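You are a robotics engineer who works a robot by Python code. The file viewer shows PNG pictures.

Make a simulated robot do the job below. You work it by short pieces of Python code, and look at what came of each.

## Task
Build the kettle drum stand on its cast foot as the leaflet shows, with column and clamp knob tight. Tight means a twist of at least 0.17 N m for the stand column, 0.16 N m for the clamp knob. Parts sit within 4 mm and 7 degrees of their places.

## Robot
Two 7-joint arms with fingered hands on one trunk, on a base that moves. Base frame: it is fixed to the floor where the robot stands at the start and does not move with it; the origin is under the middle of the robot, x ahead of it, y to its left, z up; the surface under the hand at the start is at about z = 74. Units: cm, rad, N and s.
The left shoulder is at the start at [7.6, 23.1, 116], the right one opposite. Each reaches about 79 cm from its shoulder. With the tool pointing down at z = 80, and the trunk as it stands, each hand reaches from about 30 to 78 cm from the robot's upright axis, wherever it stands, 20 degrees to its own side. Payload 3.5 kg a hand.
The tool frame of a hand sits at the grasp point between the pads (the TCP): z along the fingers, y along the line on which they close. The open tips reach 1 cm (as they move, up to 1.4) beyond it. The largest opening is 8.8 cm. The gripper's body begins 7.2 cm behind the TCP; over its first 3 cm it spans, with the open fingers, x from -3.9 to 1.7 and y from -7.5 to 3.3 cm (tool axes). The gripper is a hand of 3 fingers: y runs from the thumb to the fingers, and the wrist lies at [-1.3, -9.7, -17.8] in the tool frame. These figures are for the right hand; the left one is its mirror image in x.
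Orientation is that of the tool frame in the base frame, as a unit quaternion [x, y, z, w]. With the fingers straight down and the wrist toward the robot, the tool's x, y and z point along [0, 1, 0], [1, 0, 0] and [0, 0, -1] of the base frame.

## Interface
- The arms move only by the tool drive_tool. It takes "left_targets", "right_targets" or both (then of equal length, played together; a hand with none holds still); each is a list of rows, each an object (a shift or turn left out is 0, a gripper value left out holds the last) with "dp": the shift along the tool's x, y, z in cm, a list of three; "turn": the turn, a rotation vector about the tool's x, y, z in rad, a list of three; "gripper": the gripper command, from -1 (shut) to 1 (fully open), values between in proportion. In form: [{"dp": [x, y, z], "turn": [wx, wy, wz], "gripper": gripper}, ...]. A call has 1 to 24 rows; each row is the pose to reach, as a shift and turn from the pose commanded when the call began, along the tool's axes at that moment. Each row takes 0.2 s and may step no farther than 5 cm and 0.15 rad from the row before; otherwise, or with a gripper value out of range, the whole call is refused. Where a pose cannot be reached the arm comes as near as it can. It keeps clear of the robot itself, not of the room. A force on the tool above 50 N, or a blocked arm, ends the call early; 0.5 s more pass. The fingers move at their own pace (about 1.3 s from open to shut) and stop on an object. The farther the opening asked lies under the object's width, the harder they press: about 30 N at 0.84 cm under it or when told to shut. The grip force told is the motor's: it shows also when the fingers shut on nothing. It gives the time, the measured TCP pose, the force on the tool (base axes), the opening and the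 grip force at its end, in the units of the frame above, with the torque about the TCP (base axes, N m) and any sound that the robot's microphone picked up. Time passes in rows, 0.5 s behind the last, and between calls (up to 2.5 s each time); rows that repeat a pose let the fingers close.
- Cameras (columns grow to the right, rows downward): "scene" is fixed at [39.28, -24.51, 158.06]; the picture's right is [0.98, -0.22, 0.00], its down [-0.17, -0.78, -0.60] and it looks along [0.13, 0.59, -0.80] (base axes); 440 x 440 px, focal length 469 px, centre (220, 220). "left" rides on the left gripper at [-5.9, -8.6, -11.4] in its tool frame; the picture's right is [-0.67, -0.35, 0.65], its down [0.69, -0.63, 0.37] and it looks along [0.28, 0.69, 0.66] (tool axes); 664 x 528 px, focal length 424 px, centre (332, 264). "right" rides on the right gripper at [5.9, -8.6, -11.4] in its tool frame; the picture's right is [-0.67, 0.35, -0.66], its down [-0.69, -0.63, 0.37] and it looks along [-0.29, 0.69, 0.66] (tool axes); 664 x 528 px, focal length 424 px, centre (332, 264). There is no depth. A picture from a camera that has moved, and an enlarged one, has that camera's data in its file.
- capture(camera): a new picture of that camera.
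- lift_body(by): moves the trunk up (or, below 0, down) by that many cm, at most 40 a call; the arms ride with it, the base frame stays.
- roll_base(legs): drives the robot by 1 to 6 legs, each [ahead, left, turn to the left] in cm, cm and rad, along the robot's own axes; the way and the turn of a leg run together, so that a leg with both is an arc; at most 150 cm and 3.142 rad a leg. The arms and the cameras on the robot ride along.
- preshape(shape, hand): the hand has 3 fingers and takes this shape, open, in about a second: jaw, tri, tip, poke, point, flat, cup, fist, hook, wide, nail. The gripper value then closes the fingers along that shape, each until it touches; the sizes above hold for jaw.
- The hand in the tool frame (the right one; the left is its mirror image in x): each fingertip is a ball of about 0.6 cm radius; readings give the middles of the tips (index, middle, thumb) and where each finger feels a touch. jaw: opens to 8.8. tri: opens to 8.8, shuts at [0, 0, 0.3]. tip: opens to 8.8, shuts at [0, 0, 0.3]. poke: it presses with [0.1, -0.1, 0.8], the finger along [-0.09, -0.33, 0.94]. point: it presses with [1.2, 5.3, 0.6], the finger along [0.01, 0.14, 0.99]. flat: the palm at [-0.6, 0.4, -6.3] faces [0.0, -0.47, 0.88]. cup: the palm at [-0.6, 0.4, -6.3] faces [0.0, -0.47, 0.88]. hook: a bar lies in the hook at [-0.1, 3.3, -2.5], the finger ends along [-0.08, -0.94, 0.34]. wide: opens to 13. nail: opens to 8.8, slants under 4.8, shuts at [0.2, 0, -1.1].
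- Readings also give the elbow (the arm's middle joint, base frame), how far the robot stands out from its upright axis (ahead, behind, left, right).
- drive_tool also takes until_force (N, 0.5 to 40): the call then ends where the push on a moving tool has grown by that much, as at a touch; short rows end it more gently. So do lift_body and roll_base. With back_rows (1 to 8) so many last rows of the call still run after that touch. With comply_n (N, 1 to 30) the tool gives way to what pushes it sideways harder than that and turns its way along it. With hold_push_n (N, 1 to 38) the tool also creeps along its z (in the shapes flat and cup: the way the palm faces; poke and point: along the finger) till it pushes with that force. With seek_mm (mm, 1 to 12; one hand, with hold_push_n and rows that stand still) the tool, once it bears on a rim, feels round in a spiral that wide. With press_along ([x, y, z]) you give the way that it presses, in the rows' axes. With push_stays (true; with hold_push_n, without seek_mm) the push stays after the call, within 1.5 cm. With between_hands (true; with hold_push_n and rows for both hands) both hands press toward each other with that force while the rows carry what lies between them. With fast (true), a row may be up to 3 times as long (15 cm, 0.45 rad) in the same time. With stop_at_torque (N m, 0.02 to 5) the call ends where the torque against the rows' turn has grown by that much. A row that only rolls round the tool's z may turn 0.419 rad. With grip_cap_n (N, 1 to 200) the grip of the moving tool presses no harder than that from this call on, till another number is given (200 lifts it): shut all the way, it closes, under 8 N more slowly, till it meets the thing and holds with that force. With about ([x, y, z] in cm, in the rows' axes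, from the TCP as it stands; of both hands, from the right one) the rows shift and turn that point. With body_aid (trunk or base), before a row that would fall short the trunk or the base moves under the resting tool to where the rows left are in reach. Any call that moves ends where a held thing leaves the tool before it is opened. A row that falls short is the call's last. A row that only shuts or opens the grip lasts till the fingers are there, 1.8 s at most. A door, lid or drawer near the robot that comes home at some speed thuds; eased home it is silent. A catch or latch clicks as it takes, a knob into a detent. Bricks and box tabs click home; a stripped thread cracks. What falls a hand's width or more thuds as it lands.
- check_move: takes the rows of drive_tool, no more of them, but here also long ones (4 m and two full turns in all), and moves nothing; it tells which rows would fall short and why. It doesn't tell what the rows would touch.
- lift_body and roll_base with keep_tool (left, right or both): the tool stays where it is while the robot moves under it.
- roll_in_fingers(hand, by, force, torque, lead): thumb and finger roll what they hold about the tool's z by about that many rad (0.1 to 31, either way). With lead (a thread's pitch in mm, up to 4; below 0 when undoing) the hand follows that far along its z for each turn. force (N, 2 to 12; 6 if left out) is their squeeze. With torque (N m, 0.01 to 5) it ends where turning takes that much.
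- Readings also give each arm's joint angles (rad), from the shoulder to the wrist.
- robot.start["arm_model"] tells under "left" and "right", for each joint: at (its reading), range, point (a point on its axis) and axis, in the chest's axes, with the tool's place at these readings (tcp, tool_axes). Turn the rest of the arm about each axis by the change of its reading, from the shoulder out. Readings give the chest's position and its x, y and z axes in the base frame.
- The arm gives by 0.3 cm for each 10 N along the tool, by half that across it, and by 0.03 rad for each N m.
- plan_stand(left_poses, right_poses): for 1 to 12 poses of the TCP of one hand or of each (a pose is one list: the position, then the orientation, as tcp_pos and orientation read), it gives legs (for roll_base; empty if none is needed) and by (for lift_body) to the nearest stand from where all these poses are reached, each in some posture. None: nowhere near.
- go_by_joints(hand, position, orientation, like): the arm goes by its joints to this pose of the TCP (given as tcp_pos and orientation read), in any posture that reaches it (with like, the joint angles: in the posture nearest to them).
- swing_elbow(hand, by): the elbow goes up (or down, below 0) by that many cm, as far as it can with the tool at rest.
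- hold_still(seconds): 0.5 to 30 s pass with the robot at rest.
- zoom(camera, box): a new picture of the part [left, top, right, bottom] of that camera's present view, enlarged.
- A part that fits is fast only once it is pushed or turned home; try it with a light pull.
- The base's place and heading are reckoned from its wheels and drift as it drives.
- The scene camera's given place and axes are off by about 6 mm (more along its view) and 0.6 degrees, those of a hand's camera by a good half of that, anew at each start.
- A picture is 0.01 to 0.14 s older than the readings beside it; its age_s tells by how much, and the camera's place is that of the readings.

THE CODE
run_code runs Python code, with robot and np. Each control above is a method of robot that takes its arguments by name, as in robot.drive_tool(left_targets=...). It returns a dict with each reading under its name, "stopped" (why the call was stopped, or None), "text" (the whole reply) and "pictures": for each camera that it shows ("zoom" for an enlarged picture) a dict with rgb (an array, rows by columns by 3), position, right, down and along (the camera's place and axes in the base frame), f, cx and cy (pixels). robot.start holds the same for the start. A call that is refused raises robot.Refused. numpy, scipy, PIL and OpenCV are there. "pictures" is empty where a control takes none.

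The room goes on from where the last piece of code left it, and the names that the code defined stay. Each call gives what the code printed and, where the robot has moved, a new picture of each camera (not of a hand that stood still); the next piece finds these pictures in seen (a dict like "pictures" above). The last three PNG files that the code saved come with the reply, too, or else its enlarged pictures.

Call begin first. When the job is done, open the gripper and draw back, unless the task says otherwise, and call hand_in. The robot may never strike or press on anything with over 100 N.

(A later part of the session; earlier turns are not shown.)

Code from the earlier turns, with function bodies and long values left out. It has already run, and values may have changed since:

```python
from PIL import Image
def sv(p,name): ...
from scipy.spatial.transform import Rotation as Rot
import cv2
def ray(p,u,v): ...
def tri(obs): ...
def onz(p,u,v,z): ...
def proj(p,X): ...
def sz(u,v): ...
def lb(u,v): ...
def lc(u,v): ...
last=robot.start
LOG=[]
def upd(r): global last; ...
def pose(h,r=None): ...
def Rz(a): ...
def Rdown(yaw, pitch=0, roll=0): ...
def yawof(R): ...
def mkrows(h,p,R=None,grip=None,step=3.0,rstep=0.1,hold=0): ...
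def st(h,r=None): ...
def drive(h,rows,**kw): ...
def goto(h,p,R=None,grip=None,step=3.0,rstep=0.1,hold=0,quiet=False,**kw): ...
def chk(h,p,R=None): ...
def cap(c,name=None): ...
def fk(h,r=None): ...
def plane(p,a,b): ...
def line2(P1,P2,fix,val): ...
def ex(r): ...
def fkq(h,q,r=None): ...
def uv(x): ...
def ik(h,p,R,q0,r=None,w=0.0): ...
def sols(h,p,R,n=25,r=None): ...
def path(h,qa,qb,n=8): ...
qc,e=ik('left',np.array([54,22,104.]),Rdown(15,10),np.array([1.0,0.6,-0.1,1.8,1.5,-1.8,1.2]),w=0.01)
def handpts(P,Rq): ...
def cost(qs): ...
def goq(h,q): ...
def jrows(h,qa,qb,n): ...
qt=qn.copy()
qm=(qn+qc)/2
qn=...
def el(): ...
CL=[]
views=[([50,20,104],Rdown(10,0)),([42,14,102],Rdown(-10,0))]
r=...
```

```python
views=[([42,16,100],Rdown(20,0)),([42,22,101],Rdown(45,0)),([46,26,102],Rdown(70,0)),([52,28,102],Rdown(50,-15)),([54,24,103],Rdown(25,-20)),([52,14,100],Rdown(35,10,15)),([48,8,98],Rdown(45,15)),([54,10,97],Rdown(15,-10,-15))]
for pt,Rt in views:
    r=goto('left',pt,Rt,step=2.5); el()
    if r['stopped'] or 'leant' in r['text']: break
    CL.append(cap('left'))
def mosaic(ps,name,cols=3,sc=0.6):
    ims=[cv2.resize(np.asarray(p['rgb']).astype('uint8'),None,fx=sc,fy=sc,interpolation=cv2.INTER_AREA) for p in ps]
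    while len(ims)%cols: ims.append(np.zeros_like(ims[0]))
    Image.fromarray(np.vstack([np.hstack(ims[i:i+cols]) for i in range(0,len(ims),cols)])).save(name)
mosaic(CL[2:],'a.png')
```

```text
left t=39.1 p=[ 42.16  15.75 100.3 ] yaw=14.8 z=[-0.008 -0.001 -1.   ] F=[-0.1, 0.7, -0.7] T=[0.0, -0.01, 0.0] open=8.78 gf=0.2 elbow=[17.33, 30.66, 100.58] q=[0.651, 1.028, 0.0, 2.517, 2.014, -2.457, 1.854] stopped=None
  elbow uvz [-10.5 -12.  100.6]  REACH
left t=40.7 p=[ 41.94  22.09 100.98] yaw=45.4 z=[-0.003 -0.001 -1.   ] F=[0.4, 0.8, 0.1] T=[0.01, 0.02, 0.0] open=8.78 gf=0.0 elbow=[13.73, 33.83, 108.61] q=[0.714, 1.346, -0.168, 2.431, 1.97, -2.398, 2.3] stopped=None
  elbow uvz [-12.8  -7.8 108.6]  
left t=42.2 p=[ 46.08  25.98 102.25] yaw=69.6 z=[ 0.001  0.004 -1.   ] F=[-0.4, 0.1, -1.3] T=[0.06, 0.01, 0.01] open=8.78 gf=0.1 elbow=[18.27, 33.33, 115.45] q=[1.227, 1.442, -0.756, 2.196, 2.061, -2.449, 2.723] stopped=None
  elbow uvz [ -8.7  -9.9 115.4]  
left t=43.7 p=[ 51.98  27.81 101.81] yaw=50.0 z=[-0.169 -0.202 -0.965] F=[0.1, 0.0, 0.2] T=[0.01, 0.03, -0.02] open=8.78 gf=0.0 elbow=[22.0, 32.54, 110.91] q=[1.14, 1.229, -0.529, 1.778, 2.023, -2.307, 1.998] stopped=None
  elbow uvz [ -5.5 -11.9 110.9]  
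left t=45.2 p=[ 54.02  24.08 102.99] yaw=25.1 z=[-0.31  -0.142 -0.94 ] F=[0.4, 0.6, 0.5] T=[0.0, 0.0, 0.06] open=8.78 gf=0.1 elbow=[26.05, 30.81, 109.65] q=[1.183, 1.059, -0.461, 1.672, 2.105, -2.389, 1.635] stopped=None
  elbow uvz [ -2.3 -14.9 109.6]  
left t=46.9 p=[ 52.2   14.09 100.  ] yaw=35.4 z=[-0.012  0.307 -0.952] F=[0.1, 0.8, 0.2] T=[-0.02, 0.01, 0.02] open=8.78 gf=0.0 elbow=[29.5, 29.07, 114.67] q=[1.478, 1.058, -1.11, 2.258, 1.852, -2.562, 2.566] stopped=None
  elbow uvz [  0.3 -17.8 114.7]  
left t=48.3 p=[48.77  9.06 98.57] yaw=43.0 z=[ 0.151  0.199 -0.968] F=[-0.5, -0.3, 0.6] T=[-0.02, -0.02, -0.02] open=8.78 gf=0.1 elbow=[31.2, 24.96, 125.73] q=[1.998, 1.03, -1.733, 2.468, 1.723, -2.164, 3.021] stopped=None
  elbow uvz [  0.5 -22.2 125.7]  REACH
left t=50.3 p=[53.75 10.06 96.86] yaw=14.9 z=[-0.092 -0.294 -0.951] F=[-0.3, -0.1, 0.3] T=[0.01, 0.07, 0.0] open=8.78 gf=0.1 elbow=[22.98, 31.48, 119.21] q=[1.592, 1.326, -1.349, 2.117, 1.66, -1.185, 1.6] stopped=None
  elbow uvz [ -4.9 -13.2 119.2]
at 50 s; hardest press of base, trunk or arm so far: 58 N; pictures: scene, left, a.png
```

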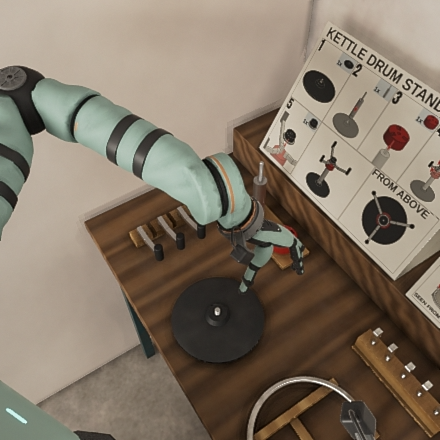

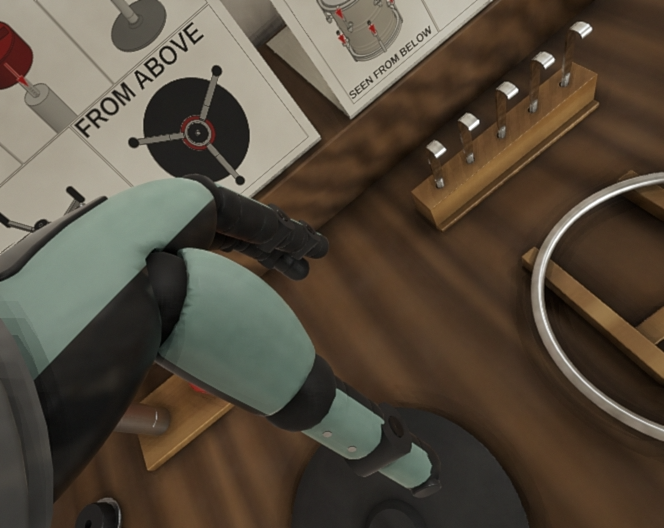

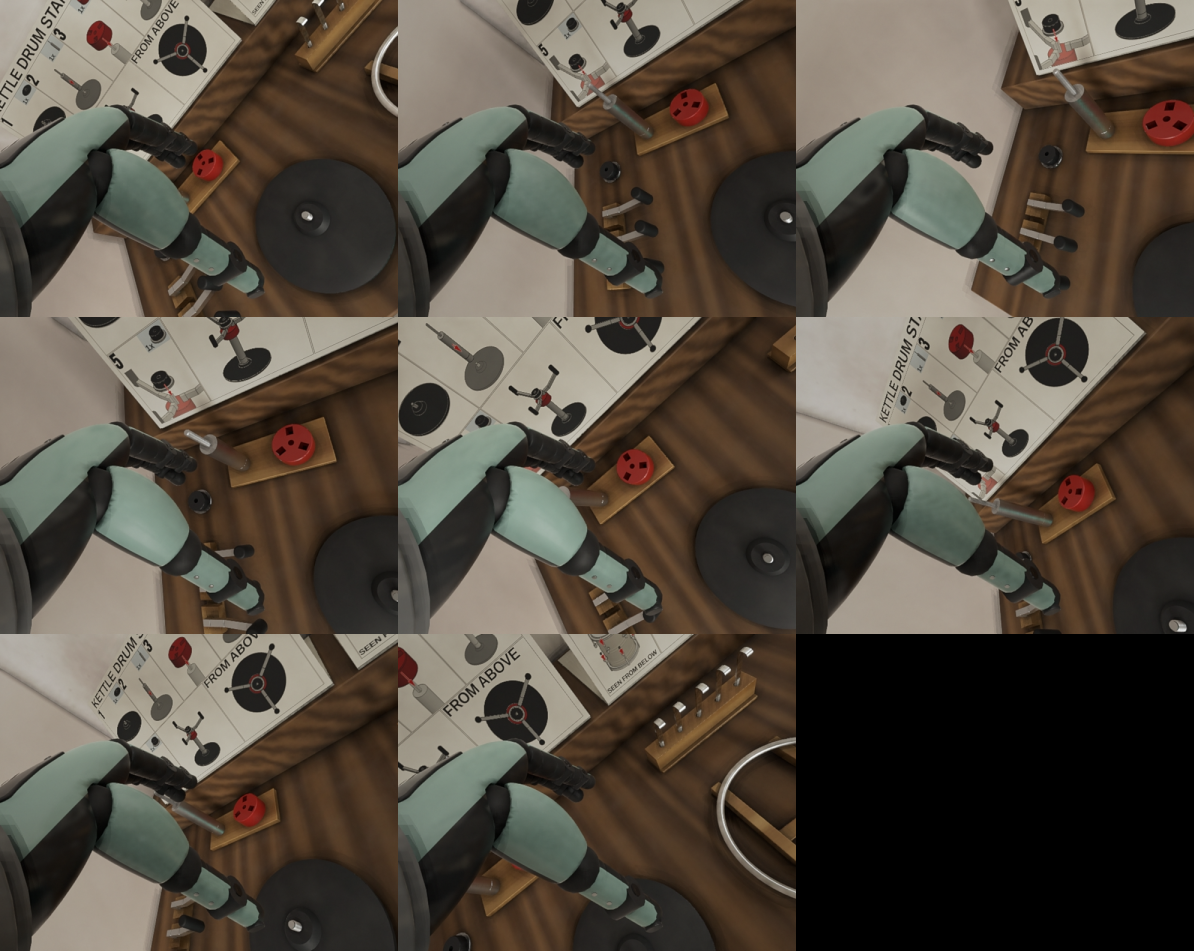

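```python
import scipy.sparse as sp
def handmask(cam):
    m=np.full((528,664),255,np.uint8)
    poly=np.array([(0,230),(100,185),(200,165),(290,205),(338,235),(320,290),(300,300),(345,370),(415,405),(450,460),(445,510),(400,500),(330,455),(260,425),(170,385),(110,470),(60,528),(0,528)])
    if cam=='right': poly=np.c_[664-poly[:,0],poly[:,1]]
    cv2.fillPoly(m,[poly.astype(np.int32)],0);return m
sift=cv2.SIFT_create(contrastThreshold=0.015)
def feats(p):
    if 'kp' in p: return
    g=cv2.cvtColor(np.asarray(p['rgb']).astype('uint8'),cv2.COLOR_RGB2GRAY)
    m=handmask(p['cam']) if p['cam']!='scene' else None
    k,d=sift.detectAndCompute(g,m)
    d=np.sqrt(d/(d.sum(1,keepdims=True)+1e-9))
    p['kp']=np.array([x.pt for x in k])+0.25;p['des']=d.astype('float32')
def tracks(ps,tol=0.025):
    for p in ps: feats(p)
    par={}
    def find(a):
        while par.setdefault(a,a)!=a: a=par[a]
        return a
    bf=cv2.BFMatcher()
    for i in range(len(ps)):
        for j in range(i+1,len(ps)):
            ms=bf.knnMatch(ps[i]['des'],ps[j]['des'],k=2)
            for a,b in ms:
                if a.distance<0.75*b.distance:
                    x,e=tri([(ps[i],*ps[i]['kp'][a.queryIdx]),(ps[j],*ps[j]['kp'][a.trainIdx])])
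                    dist=np.linalg.norm(x-ps[i]['position'])
                    if e.max()<tol*dist*0.5 and 65<x[2]<120 and 15<dist<120 and (x-ps[i]['position'])@ps[i]['along']>0:
                        par[find((i,a.queryIdx))]=find((j,a.trainIdx))
    g={}
    for a in list(par): g.setdefault(find(a),[]).append(a)
    return [t for t in g.values() if len(t)>=3 and len({a[0] for a in t})==len(t)]
def camR(p):
    M=np.array([p['right'],p['down'],p['along']],float).T;u_,_,v_=np.linalg.svd(M);return u_@v_
def BA(ps,T,sp_=0.06,sr=0.002,fitk=True):
    cams=sorted({p['cam'] for p in ps});ci=np.array([cams.index(p['cam']) for p in ps])
    Rs=np.array([camR(p) for p in ps]);Cs=np.array([p['position'] for p in ps],float)
    fs=np.array([p['f'] for p in ps]);cs=np.array([[p['cx'],p['cy']] for p in ps])
    X0=np.array([tri([(ps[i],*ps[i]['kp'][k]) for i,k in t])[0] for t in T])
    oi=np.array([i for t in T for i,k in t]);oj=np.array([j for j,t in enumerate(T) for _ in t]);ob=np.array([ps[i]['kp'][k] for t in T for i,k in t])
    nc=len(cams);nv=len(ps);o1=8*nc;o2=o1+6*nv
    def f(x):
        c=x[:o1].reshape(nc,8);v=x[o1:o2].reshape(nv,6);X=x[o2:].reshape(-1,3)
        Rv=Rs@Rot.from_rotvec((c[ci,:3]+v[:,:3])*0.01).as_matrix();Cv=Cs+np.einsum('nij,nj->ni',Rs,c[ci,3:6]+v[:,3:])
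        q=np.einsum('nji,nj->ni',Rv[oi],X[oj]-Cv[oi]);n=q[:,:2]/q[:,2:]
        n=n*(1+0.01*c[ci[oi],7:8]*(n**2).sum(1,keepdims=True))
        e=n*(fs[oi]*(1+0.01*c[ci[oi],6]))[:,None]+cs[oi]-ob
        k=1. if fitk else 1e-3
        return np.r_[e.ravel()/0.4,(c/[1,1,1,.6,.6,.6,k,3*k]).ravel(),(v/np.r_[[sr*100]*3,[sp_]*3]).ravel()]
    x0=np.r_[np.zeros(o2),X0.ravel()]
    J=sp.lil_matrix((2*len(oi)+o2,len(x0)),dtype=int)
    for n,(i,j) in enumerate(zip(oi,oj)):
        cols=list(range(8*ci[i],8*ci[i]+8))+list(range(o1+6*i,o1+6*i+6))+list(range(o2+3*j,o2+3*j+3))
        J[2*n,cols]=1;J[2*n+1,cols]=1
    for n in range(o2): J[2*len(oi)+n,n]=1
    from scipy.optimize._numdiff import approx_derivative,group_columns
    from scipy.sparse.linalg import spsolve
    grp=group_columns(J);x=x0;N=2*len(oi)
    for it in range(25):
        r_=f(x);Jm=approx_derivative(f,x,sparsity=(J,grp),abs_step=1e-5).tocsr()
        e=np.linalg.norm(r_[:N].reshape(-1,2),axis=1);sc=20 if it<3 else (5 if it<6 else 1.5)
        w=np.r_[np.repeat(1/(1+(e/sc)**2),2),np.ones(o2)]
        H=(Jm.T@sp.diags(w)@Jm+1e-4*sp.eye(len(x))).tocsc();x=x-spsolve(H,Jm.T@(w*r_))
    e=np.linalg.norm(f(x)[:N].reshape(-1,2),axis=1)*0.4
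    cov=np.array([spsolve(H,np.eye(len(x),1,-k).ravel())[k] for k in range(o1)])
    print('tracks',len(T),'obs',len(oi),'median px',np.median(e).round(2))
    for k,c in enumerate(cams): print(c,x[8*k:8*k+8],'+-',np.sqrt(cov[8*k:8*k+8]))
    print('view resid',x[o1:o2].reshape(nv,6).round(2))
    return {c:x[8*k:8*k+8] for k,c in enumerate(cams)},x[o2:].reshape(-1,3)
T=tracks(CL);print(len(T))
cal,X=BA(CL,T)
```

```text
441
tracks 441 obs 1698 median px 0.2
left [-0.263  0.164  0.439 -0.006  0.036 -0.588  0.097 -0.131] +- [0.199 0.182 0.196 0.089 0.095 0.144 0.241 0.154]
view resid [[ 0.28 -0.27 -0.11 -0.07  0.08 -0.05]
 [-0.03  0.08  0.15 -0.01 -0.06  0.  ]
 [-0.04  0.19 -0.04 -0.02 -0.07  0.07]
 [-0.06  0.02  0.08  0.03  0.   -0.02]
 [ 0.    0.12 -0.02  0.06 -0.01  0.07]
 [-0.    0.01  0.06  0.   -0.    0.08]
 [-0.31 -0.11 -0.41 -0.04  0.1  -0.03]
 [ 0.2  -0.13  0.06  0.02 -0.01 -0.14]
 [ 0.1   0.13 -0.03  0.01 -0.01  0.05]
 [-0.15 -0.04  0.28  0.03 -0.   -0.03]]
at 50 s; hardest press of base, trunk or arm so far: 58 N; pictures: none, as the robot has not moved
```

```python
def settle(s=0.5): return upd(robot.hold_still(seconds=s))
r=goto('left',[52,30,102],Rdown(35,0),step=2.5); el(); settle(); CL.append(cap('left'))
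CR=[]
views=[([55,-12,104],Rdown(20,0)),([54,-4,101],Rdown(50,0)),([52,0,99],Rdown(75,0)),([58,2,100],Rdown(60,20)),([60,4,101],Rdown(45,-15)),([54,-2,98],Rdown(70,10,15))]
for pt,Rt in views:
    c=robot.check_move(right_targets=mkrows('right',pt,Rt,step=5,rstep=0.15))
    if 'every row' not in c['text']: print(c['text']); continue
    r=goto('right',pt,Rt,step=2.5); ex(r)
    if r['stopped'] or 'leant' in r['text']: break
    settle();CR.append(cap('right'))
mosaic(CR,'a.png')
```

```text
left t=52.6 p=[ 52.02  29.72 102.08] yaw=35.0 z=[ 0.  0. -1.] F=[0.6, 0.3, -0.3] T=[-0.01, -0.02, -0.02] open=8.78 gf=0.0 elbow=[15.46, 32.67, 121.61] q=[1.611, 1.6, -1.342, 1.972, 1.623, -1.377, 1.515] stopped=None
  elbow uvz [-11.6  -9.5 121.6]  
right t=55.8 p=[ 55.08 -12.05 104.18] yaw=20.0 z=[ 0.007  0.003 -1.   ] F=[0.3, -0.2, 0.5] T=[0.02, 0.0, 0.01] open=8.78 gf=0.1 elbow=[56.55, -42.66, 127.32] q=[2.063, 0.969, -1.457, 2.286, -2.396, 1.766, -1.876] stopped=None
right joints allow a turn about the tool's z of: [5.411, -1.047] | trunk travel left (down, up): [-20.6, 24.9] | robot x, y, heading: [13.24, -21.3, 0.35] | stands out: [59.7, 26.0, 57.6, 41.4] | chest position: [15.83, -20.41, 112.86]
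right t=57.8 p=[ 53.93  -4.05 101.15] yaw=50.1 z=[ 0.003 -0.003 -1.   ] F=[0.9, 0.3, 0.0] T=[0.02, 0.01, 0.0] open=8.78 gf=0.1 elbow=[58.36, -39.17, 123.57] q=[1.934, 0.819, -1.431, 2.112, -2.356, 1.388, -2.197] stopped=None
right joints allow a turn about the tool's z of: [5.934, -0.524] | trunk travel left (down, up): [-20.6, 24.9] | robot x, y, heading: [13.24, -21.3, 0.35] | stands out: [59.7, 26.0, 57.6, 37.9] | chest position: [15.81, -20.31, 112.71]
right t=59.8 p=[51.91 -0.01 99.07] yaw=74.9 z=[-0.002 -0.002 -1.   ] F=[-0.8, 0.7, 0.2] T=[0.05, -0.01, 0.01] open=8.78 gf=0.0 elbow=[58.68, -37.11, 120.49] q=[1.815, 0.728, -1.388, 1.981, -2.194, 1.126, -2.606] stopped=None
right joints allow a turn about the tool's z of: [6.283, -0.175] | trunk travel left (down, up): [-20.6, 24.9] | robot x, y, heading: [13.24, -21.3, 0.35] | stands out: [59.7, 26.0, 57.6, 36.0] | chest position: [15.72, -20.3, 113.29]
right t=61.7 p=[ 57.97   1.91 100.12] yaw=60.2 z=[ 0.165  0.3   -0.939] F=[0.2, -0.8, -0.1] T=[0.02, -0.01, 0.02] open=8.78 gf=0.1 elbow=[59.35, -39.5, 116.71] q=[1.674, 0.77, -1.361, 2.033, -2.784, 1.124, -2.169] stopped=None
right joints allow a turn about the tool's z of: [5.934, -0.524] | trunk travel left (down, up): [-21.1, 24.4] | robot x, y, heading: [13.24, -21.3, 0.35] | stands out: [59.7, 26.0, 57.6, 38.7] | chest position: [15.7, -20.32, 113.29]
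right t=64.0 p=[ 60.13   4.06 100.89] yaw=44.5 z=[-0.185 -0.185 -0.965] F=[0.1, 0.4, 0.3] T=[-0.02, 0.01, -0.01] open=8.75 gf=0.1 elbow=[56.16, -29.14, 122.24] q=[1.946, 0.475, -1.433, 1.377, -2.04, 1.489, -2.651] stopped=None
right joints allow a turn about the tool's z of: [1.047, -0.175] | trunk travel left (down, up): [-21.1, 24.4] | robot x, y, heading: [13.24, -21.3, 0.35] | stands out: [59.7, 26.0, 57.6, 30.3] | chest position: [15.62, -20.29, 113.39]
right t=66.4 p=[54.05 -2.07 98.13] yaw=69.9 z=[-0.187  0.247 -0.951] F=[0.5, 0.2, 0.3] T=[0.02, 0.01, -0.02] open=8.75 gf=0.0 elbow=[59.32, -44.45, 113.16] q=[1.489, 0.88, -1.201, 2.046, -2.197, 0.906, -2.567] stopped=None
right joints allow a turn about the tool's z of: [6.283, -0.175] | trunk travel left (down, up): [-21.1, 24.4] | robot x, y, heading: [13.24, -21.3, 0.35] | stands out: [59.7, 26.0, 57.5, 43.1] | chest position: [15.7, -20.49, 113.28]
at 67 s; hardest press of base, trunk or arm so far: 58 N; pictures: scene, right, left, a.png
```

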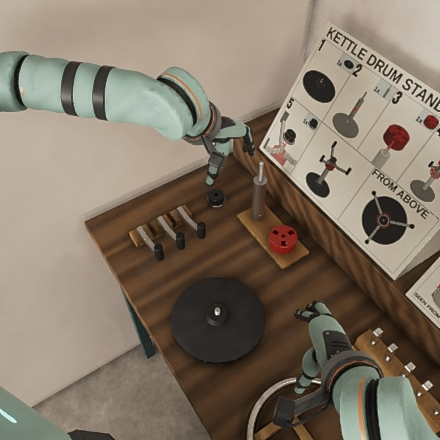

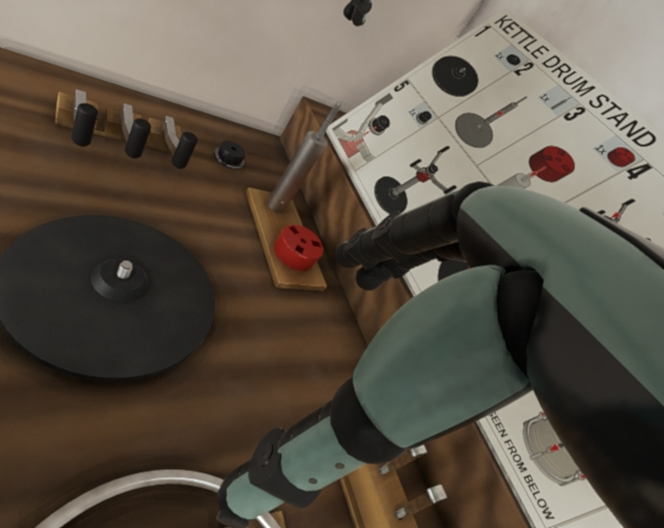

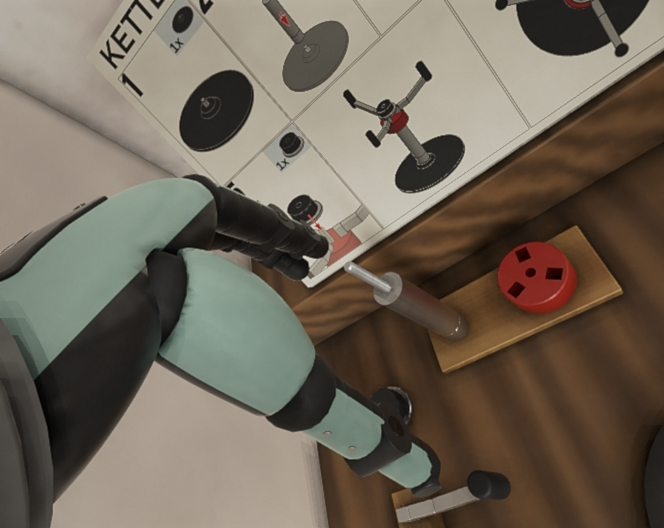

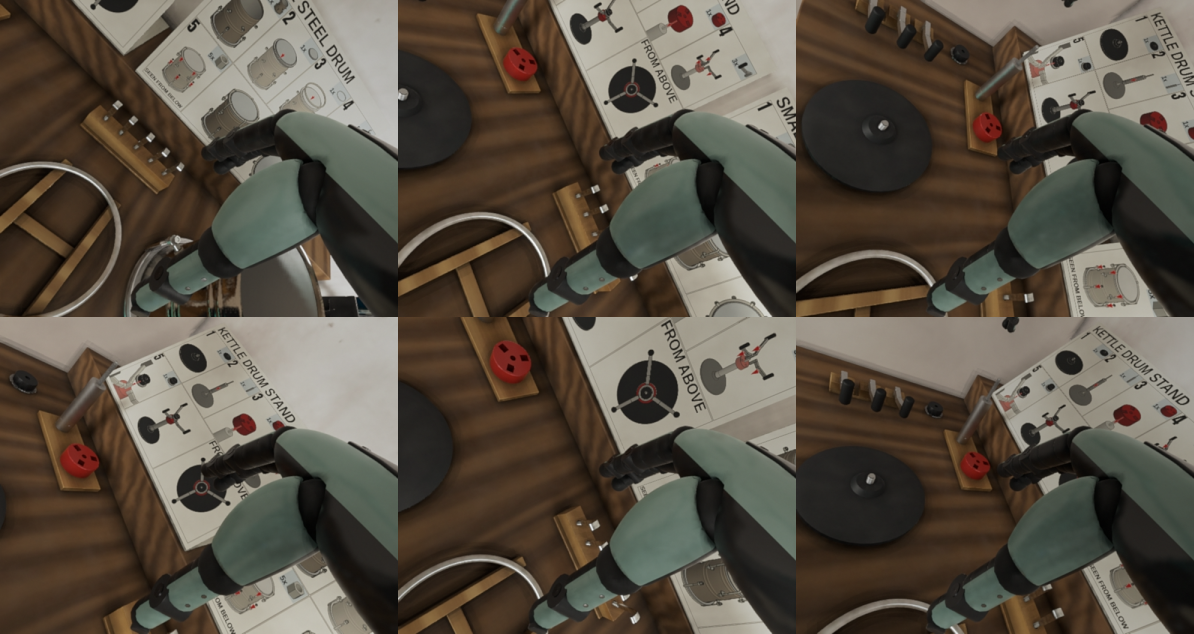

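```python
def zm(c,box,name=None):
    p=dict(robot.zoom(camera=c,box=[float(b) for b in box])['pictures']['zoom']);p['cam']=c
    if name: sv(p,name)
    return p
SC=[cap('scene'),zm('scene',[260,20,440,200]),zm('scene',[260,130,440,310]),zm('scene',[120,150,320,350])]
ALL=CL+CR+SC
T=tracks(ALL,tol=0.04)
T=[t for t in T if not all(ALL[i]['cam']=='scene' for i,k in t)]
print({c:sum(1 for t in T for i,k in t if ALL[i]['cam']==c) for c in('left','right','scene')})
cal,X=BA(ALL,T,fitk=False)
def fix(p):
    if p.get('fixed'): return p
    c=cal[p['cam']];Rm=camR(p);Rn=Rm@Rot.from_rotvec(c[:3]*0.01).as_matrix()
    q=dict(p);q.update(position=np.array(p['position'])+Rm@c[3:6],right=Rn[:,0],down=Rn[:,1],along=Rn[:,2],fixed=True);return q
```

```text
{'left': 2363, 'right': 1564, 'scene': 699}
tracks 934 obs 4626 median px 0.23
left [-0.219  0.217  0.436 -0.063  0.141 -0.443  0.    -0.   ] +- [0.148 0.142 0.142 0.067 0.064 0.073 0.001 0.003]
right [ 0.192  0.095 -0.284  0.105 -0.107  0.331  0.     0.   ] +- [0.163 0.151 0.15  0.083 0.061 0.077 0.001 0.003]
scene [ 1.359 -0.919  0.989 -0.444 -0.313 -0.04  -0.     0.   ] +- [0.164 0.181 0.175 0.12  0.119 0.175 0.001 0.003]
view resid [[ 0.27 -0.26 -0.13 -0.05  0.1  -0.09]
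 [-0.05  0.03  0.13  0.   -0.04  0.01]
 [-0.01  0.15 -0.03 -0.02 -0.05  0.08]
 [-0.04  0.04  0.04  0.03 -0.03  0.  ]
 [ 0.06  0.14  0.04  0.05 -0.03  0.05]
 [ 0.06  0.05  0.04  0.    0.    0.09]
 [-0.36 -0.12 -0.38 -0.02  0.1  -0.06]
 [ 0.18 -0.05  0.08 -0.01 -0.   -0.12]
 [ 0.06  0.14 -0.01 -0.03 -0.03  0.09]
 [-0.23 -0.16  0.19  0.03 -0.03 -0.05]
 [ 0.05  0.06  0.04  0.02  0.02  0.01]
 [-0.16  0.01 -0.04 -0.    0.02  0.04]
 [ 0.06 -0.06 -0.05 -0.   -0.01 -0.01]
 [-0.15 -0.01 -0.06  0.01  0.1  -0.05]
 [ 0.18  0.05 -0.06 -0.02 -0.07 -0.08]
 [-0.03 -0.05  0.11  0.   -0.04  0.11]
 [ 0.11  0.06  0.09  0.02  0.01  0.  ]
 [ 0.02 -0.01 -0.01  0.01  0.01 -0.  ]
 [ 0.02 -0.01 -0.01  0.    0.01  0.01]
 [-0.   -0.01  0.01  0.   -0.02  0.  ]
 [ 0.01 -0.    0.05 -0.01 -0.01 -0.01]]
at 67 s; hardest press of base, trunk or arm so far: 58 N; pictures: 100_zoom.png, 101_zoom.png, 102_zoom.png
```

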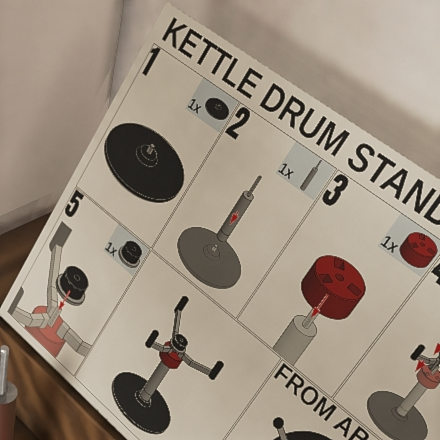

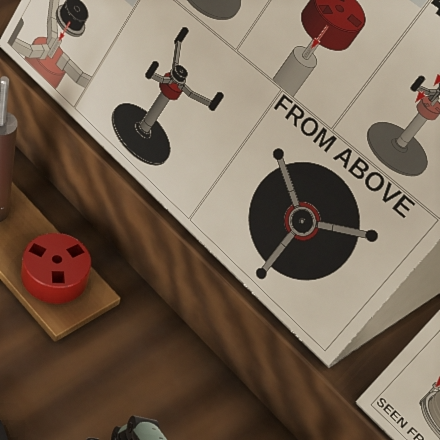

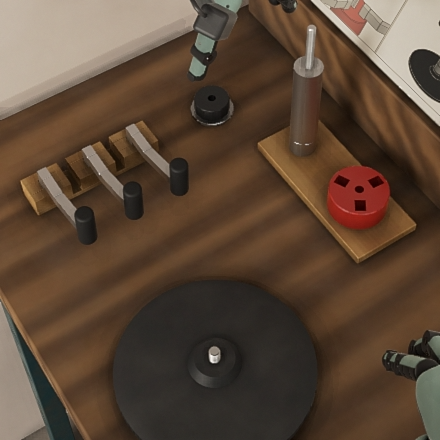

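```python
def look(c,X,size=None,name=None):
    full=fix(cap(c));LOG.pop()
    u=proj(full,X);d=(np.array(X)-full['position'])@full['along']
    W,H=(440,440) if c=='scene' else (664,528)
    h=max(H/6,size*full['f']/d) if size else H/6
    h=min(h,H);w=h*W/H
    x0=np.clip(u[0]-w/2,0,W-w);y0=np.clip(u[1]-h/2,0,H-h)
    p=fix(zm(c,[x0,y0,x0+w,y0+h]))
    if c!='scene': p['tool']=pose(c)
    if name: sv(p,name)
    return p
pa=look('left',[62,38,82],20,'a.png');pb=look('right',[62,38,82],22,'b.png');pc=look('scene',[62,38,82],18,'c.png')
print('table z from features',np.percentile(X[(X[:,2]<76)][:,2],[5,25,50,75,95]))
```

```text
table z from features [73.749 74.06  74.596 75.154 75.753]
at 67 s; hardest press of base, trunk or arm so far: 58 N; pictures: a.png, b.png, c.png
```

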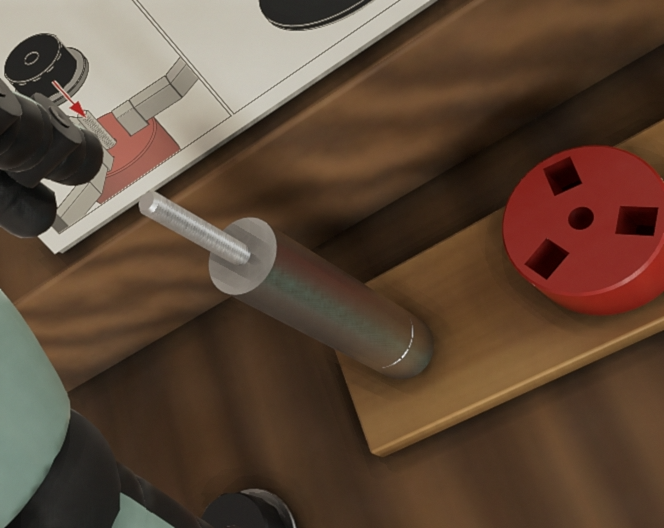

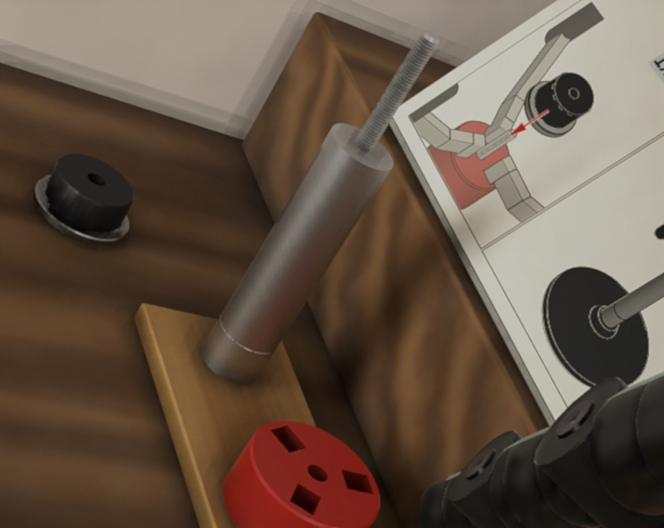

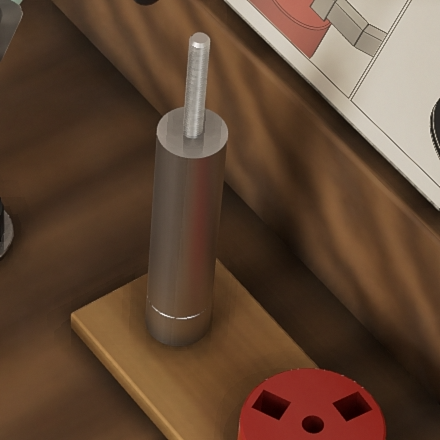

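```python
print('top',tri([(pa,151,203),(pb,429,39),(pc,200,39)]))
print('shoulder',tri([(pa,243,256),(pb,361,149),(pc,193,133)]))
print('hubtop',tri([(pa,581,218),(pb,318,473),(pc,313,424)]))
print('board corner',tri([(pa,378,448),(pb,141,305),(pc,73,314)]))
def circ(c,r,n=72,ax=(0,0,1)):
    ax=np.array(ax,float);ax/=np.linalg.norm(ax);a=np.cross(ax,[0,1,0.01]);a/=np.linalg.norm(a);b=np.cross(ax,a)
    t=np.linspace(0,2*np.pi,n);return np.array(c)+r*(np.outer(np.cos(t),a)+np.outer(np.sin(t),b))
def ov(p,curves,name=None,col=(0,255,0)):
    im=np.asarray(p['rgb']).astype('uint8').copy()
    for cv in curves:
        for x in cv:
            u=proj(p,x)
            if 0<=u[0]<im.shape[1] and 0<=u[1]<im.shape[0]: im[int(u[1]),int(u[0])]=col;im[int(u[1]),max(0,int(u[0])-1)]=col
    if name: Image.fromarray(im).save(name)
    return im
def side(ims,name):
    ims=[np.asarray(i['rgb']).astype('uint8') if isinstance(i,dict) else i for i in ims]
    H=max(i.shape[0] for i in ims)
    Image.fromarray(np.hstack([np.pad(i,((0,H-i.shape[0]),(0,0),(0,0))) for i in ims])).save(name)
fb=look('right',[47.6,15.8,76],8);fc=look('scene',[47.6,15.8,76],8)
side([fb,fc],'a.png')
```

```text
top (array([60.741, 38.694, 91.951]), array([0.05 , 0.067, 0.048]))
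shoulder (array([60.743, 38.698, 86.805]), array([0.043, 0.072, 0.033]))
hubtop (array([63.949, 30.254, 77.555]), array([0.031, 0.034, 0.004]))
board corner (array([56.404, 39.908, 74.978]), array([0.154, 0.163, 0.097]))
at 67 s; hardest press of base, trunk or arm so far: 58 N; pictures: a.png
```

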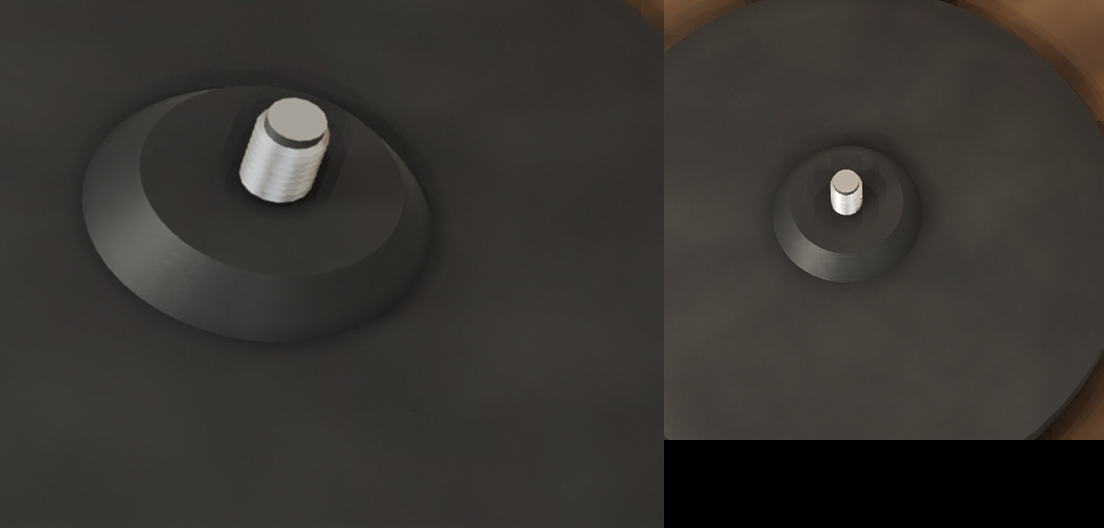

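```python
print('stud top',tri([(fb,296,119),(fc,846-664,181)]))
print('boss top',tri([(fb,271,181),(fc,847-664,200)]))
l=fix(CL[2]);print(proj(l,tri([(fb,296,119),(fc,846-664,181)])[0]))
ST=tri([(fb,296,119),(fc,846-664,181)])[0]
cx,cy=60.74,38.70
cv=[circ([cx,cy,86.8],1.3),circ([cx,cy,75.0],1.3),circ([cx,cy,91.95],0.4)]
side([ov(pa,cv),ov(pb,cv),ov(pc,cv)],'a.png')
cv=[circ(ST,0.42),circ(ST-[0,0,1.3],0.5),circ(ST-[0,0,1.3],1.8)]
side([ov(fb,cv),ov(fc,cv)],'b.png')
```

```text
stud top (array([46.449, 16.172, 78.445]), array([0.035, 0.035]))
boss top (array([46.451, 16.304, 76.838]), array([0.075, 0.075]))
[508.713 357.861]
at 67 s; hardest press of base, trunk or arm so far: 58 N; pictures: a.png, b.png
```

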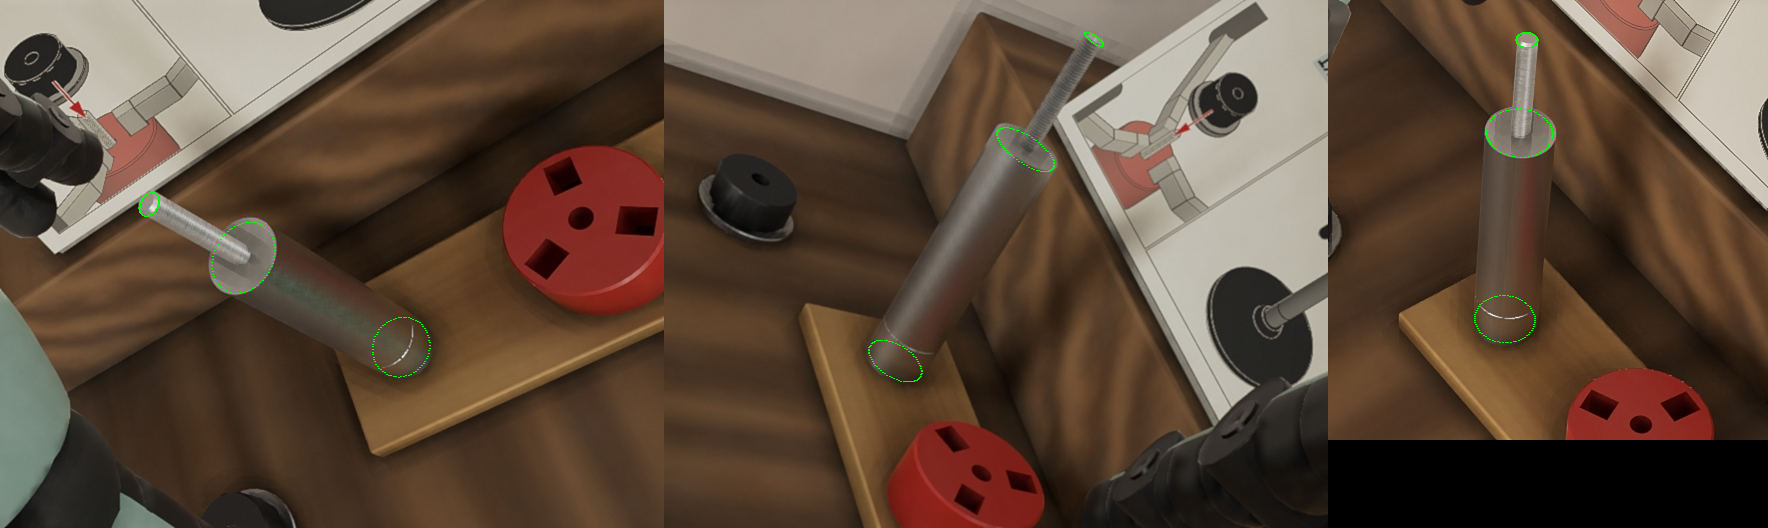

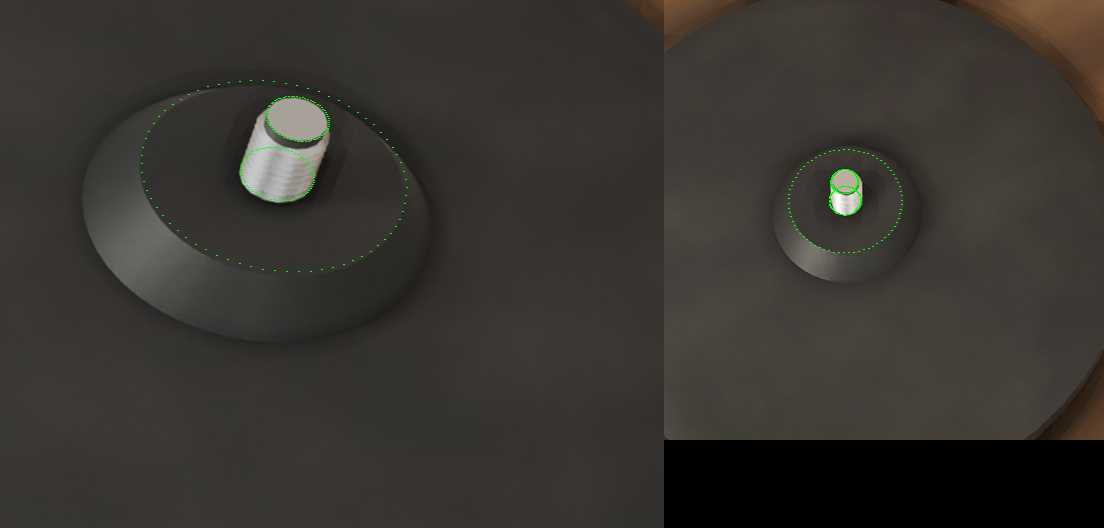

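```python
def grip(h,g,n=1,**kw):
    return drive(h,[{'gripper':g}]*n,**kw)
def tips(h='left'): print('  tips',last[h+'_fingertips'],'open',last[h+'_opening'],'gf',last[h+'_gripper_force'],[ (k,v) for k,v in last.items() if 'touch' in k or 'feel' in k])
ims=[]
for sh in ('tip','tri','jaw'):
    upd(robot.preshape(shape=sh,hand='left'));print(sh);tips()
    grip('left',0.2);tips()
    grip('left',-0.38);tips();ims.append(cap('left'))
mosaic(ims,'a.png')
```

```text
tip
  tips [[0.07, 4.73, 0.18], [0.85, -0.35, -3.8], [0.01, -4.94, 0.16]] open 8.61 gf 0.0 []
  tips [[-0.02, 3.1, 0.45], [0.76, -0.24, -4.01], [0.05, -3.39, 0.27]] open 5.46 gf 0.0 []
  tips [[-0.15, 1.51, 0.31], [0.78, -0.44, -4.06], [-0.12, -1.52, 0.16]] open 2.3 gf 0.1 []
tri
  tips [[-0.67, 4.67, 0.24], [0.82, 4.67, 0.44], [-0.03, -4.87, 0.17]] open 8.1 gf 0.0 []
  tips [[-0.63, 3.34, 0.3], [0.82, 3.2, 0.31], [0.01, -3.18, 0.29]] open 5.32 gf 0.0 []
  tips [[-0.72, 1.88, 0.3], [0.78, 1.85, 0.24], [0.02, -1.92, 0.23]] open 2.66 gf 0.0 []
jaw
  tips [[-0.48, 4.9, 0.2], [1.04, 4.9, 0.27], [0.01, -4.94, 0.2]] open 8.28 gf 0.0 []
  tips [[-0.6, 3.2, 0.44], [0.88, 3.2, 0.3], [0.03, -3.18, 0.24]] open 5.46 gf 0.0 []
  tips [[-0.49, 1.95, 0.41], [0.96, 2.0, 0.33], [-0.07, -2.17, 0.31]] open 2.58 gf 0.1 []
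at 78 s; hardest press of base, trunk or arm so far: 58 N; pictures: scene, left, a.png
```

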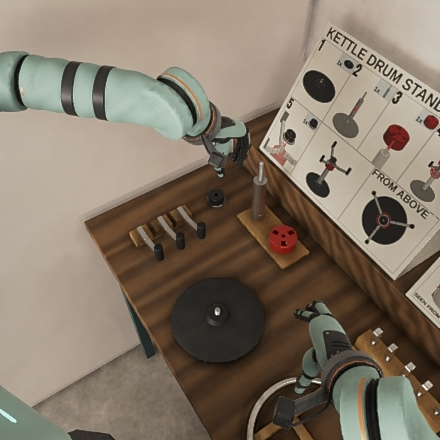

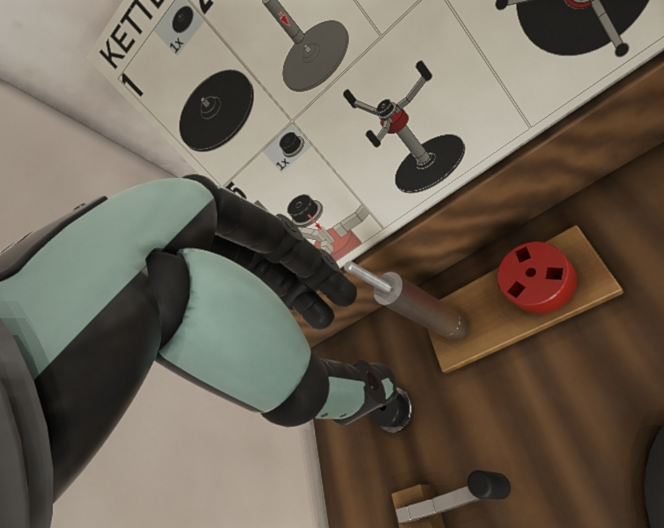

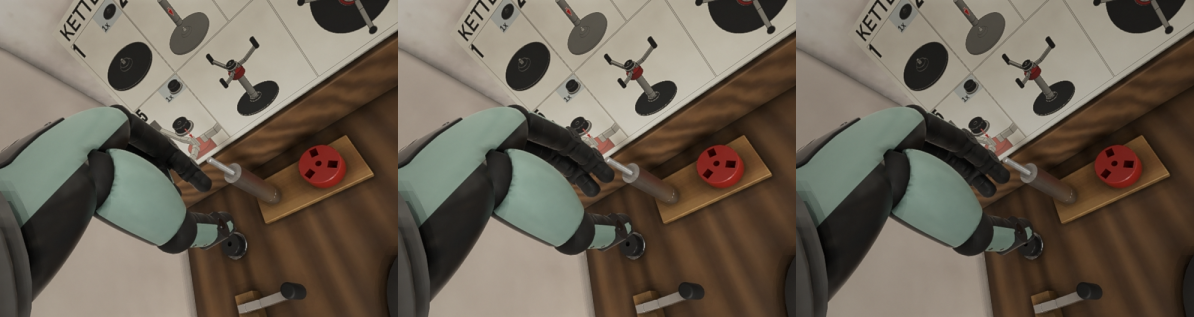

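```python
upd(robot.preshape(shape='tri',hand='left'));grip('left',0.15)
def fine(h,p,R=None,n=2,tol=0.04,**kw):
    for i in range(n):
        p0,Ra=pose(h)
        if np.linalg.norm(p0-p)<tol and (R is None or Rot.from_matrix(Ra.T@R).magnitude()<0.004): break
        r=goto(h,p,R,hold=1,quiet=True,**kw)
        if r['stopped']: break
    st(h)
chk('left',[60.74,38.70,86.0],Rdown(30))
r=goto('left',[60.74,38.70,97],Rdown(30),step=2); el()
fine('left',[60.74,38.70,94],Rdown(30),step=1.5);el();tips()
pa=look('left',[60.74,38.7,90],14);pb=look('right',[60.74,38.7,90],22);pc=look('scene',[60.74,38.7,90],18)
side([pa,pb,pc],'a.png')
```

```text
every row is in reach
left fingertips at the last pose, as now bent (base frame): [[63.8, 39.8, 85.8], [63.1, 41.0, 85.9], [58.3, 37.4, 86.0]]
left t=81.7 p=[60.74 38.82 97.12] yaw=30.1 z=[-0.004 -0.002 -1.   ] F=[-0.1, -0.4, -0.2] T=[-0.01, 0.0, -0.01] open=5.06 gf=0.0 elbow=[22.7, 31.98, 117.4] q=[1.473, 1.316, -1.312, 1.353, 1.623, -1.101, 0.969] stopped=None
  elbow uvz [ -5.  -12.7 117.4]  
left t=83.4 p=[60.71 38.73 94.09] yaw=29.6 z=[ 0.007  0.    -1.   ] F=[-0.3, 0.4, 0.2] T=[0.01, 0.0, 0.01] open=5.06 gf=0.1 elbow=[22.91, 32.11, 116.14] q=[1.414, 1.3, -1.316, 1.36, 1.557, -1.025, 0.976] stopped=None
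  elbow uvz [ -4.8 -12.6 116.1]  
  tips [[-0.68, 3.11, 0.42], [0.73, 3.07, 0.25], [-0.02, -3.25, 0.22]] open 5.06 gf 0.1 []
at 83 s; hardest press of base, trunk or arm so far: 58 N; pictures: scene, left, a.png
```

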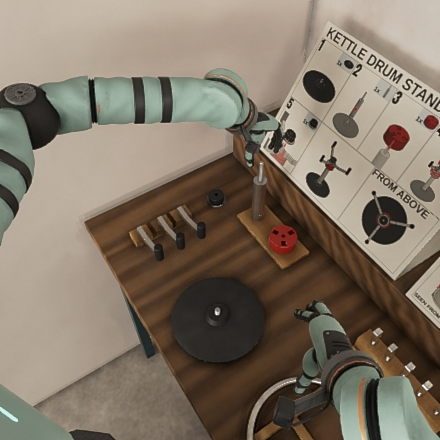

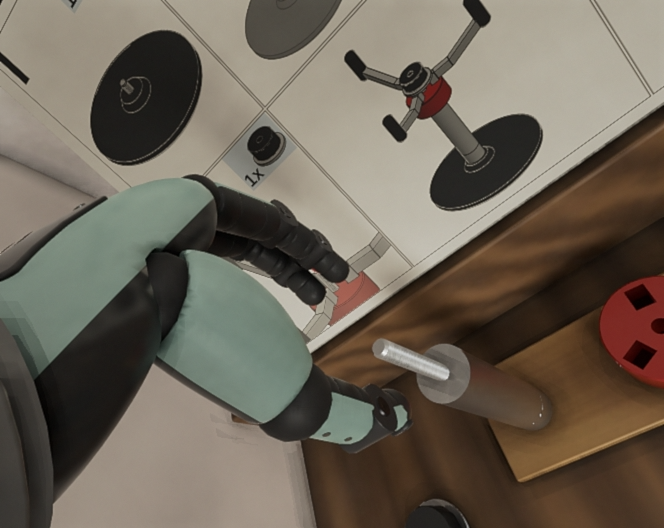

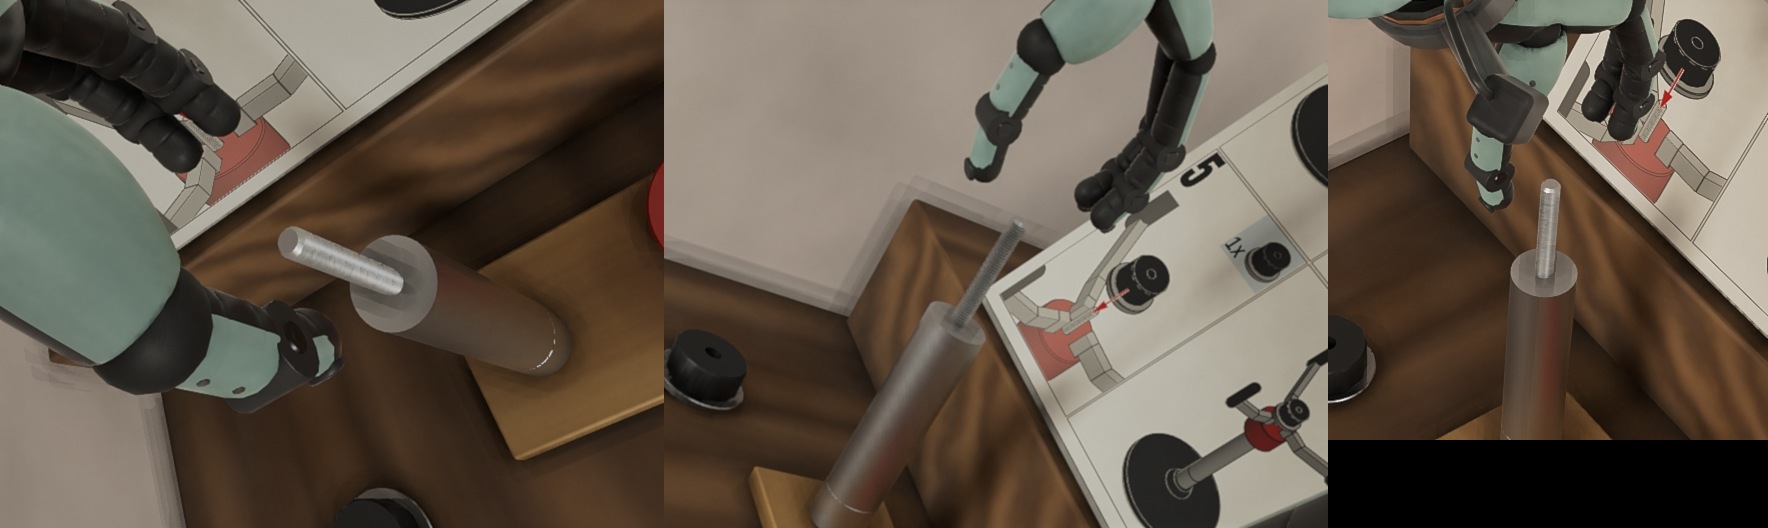

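```python
print('top',tri([(pa,291,243),(pb,1018-664,224),(pc,1550-1328,187)]))
print('shoulder',tri([(pa,394,284),(pb,956-664,323),(pc,1544-1328,274)]))
r=goto('left',[60.74,38.70,87.5],Rdown(30),step=0.6,until_force=2.5);el()
pa=look('left',[60.74,38.7,89],14);pb=look('right',[60.74,38.7,90],14);pc=look('scene',[60.74,38.7,90],18)
side([pa,pb,pc],'a.png')
```

```text
top (array([60.722, 38.65 , 91.947]), array([0.109, 0.088, 0.024]))
shoulder (array([60.677, 38.518, 86.955]), array([0.096, 0.112, 0.017]))
left t=86.5 p=[60.8  38.8  87.47] yaw=30.1 z=[-0.004  0.    -1.   ] F=[-0.1, 0.4, -0.3] T=[0.0, 0.02, 0.03] open=5.06 gf=0.1 elbow=[23.8, 31.72, 113.57] q=[1.326, 1.223, -1.361, 1.295, 1.442, -0.894, 0.997] stopped=None
  elbow uvz [ -4.1 -13.3 113.6]
at 87 s; hardest press of base, trunk or arm so far: 58 N; pictures: scene, left, a.png
```

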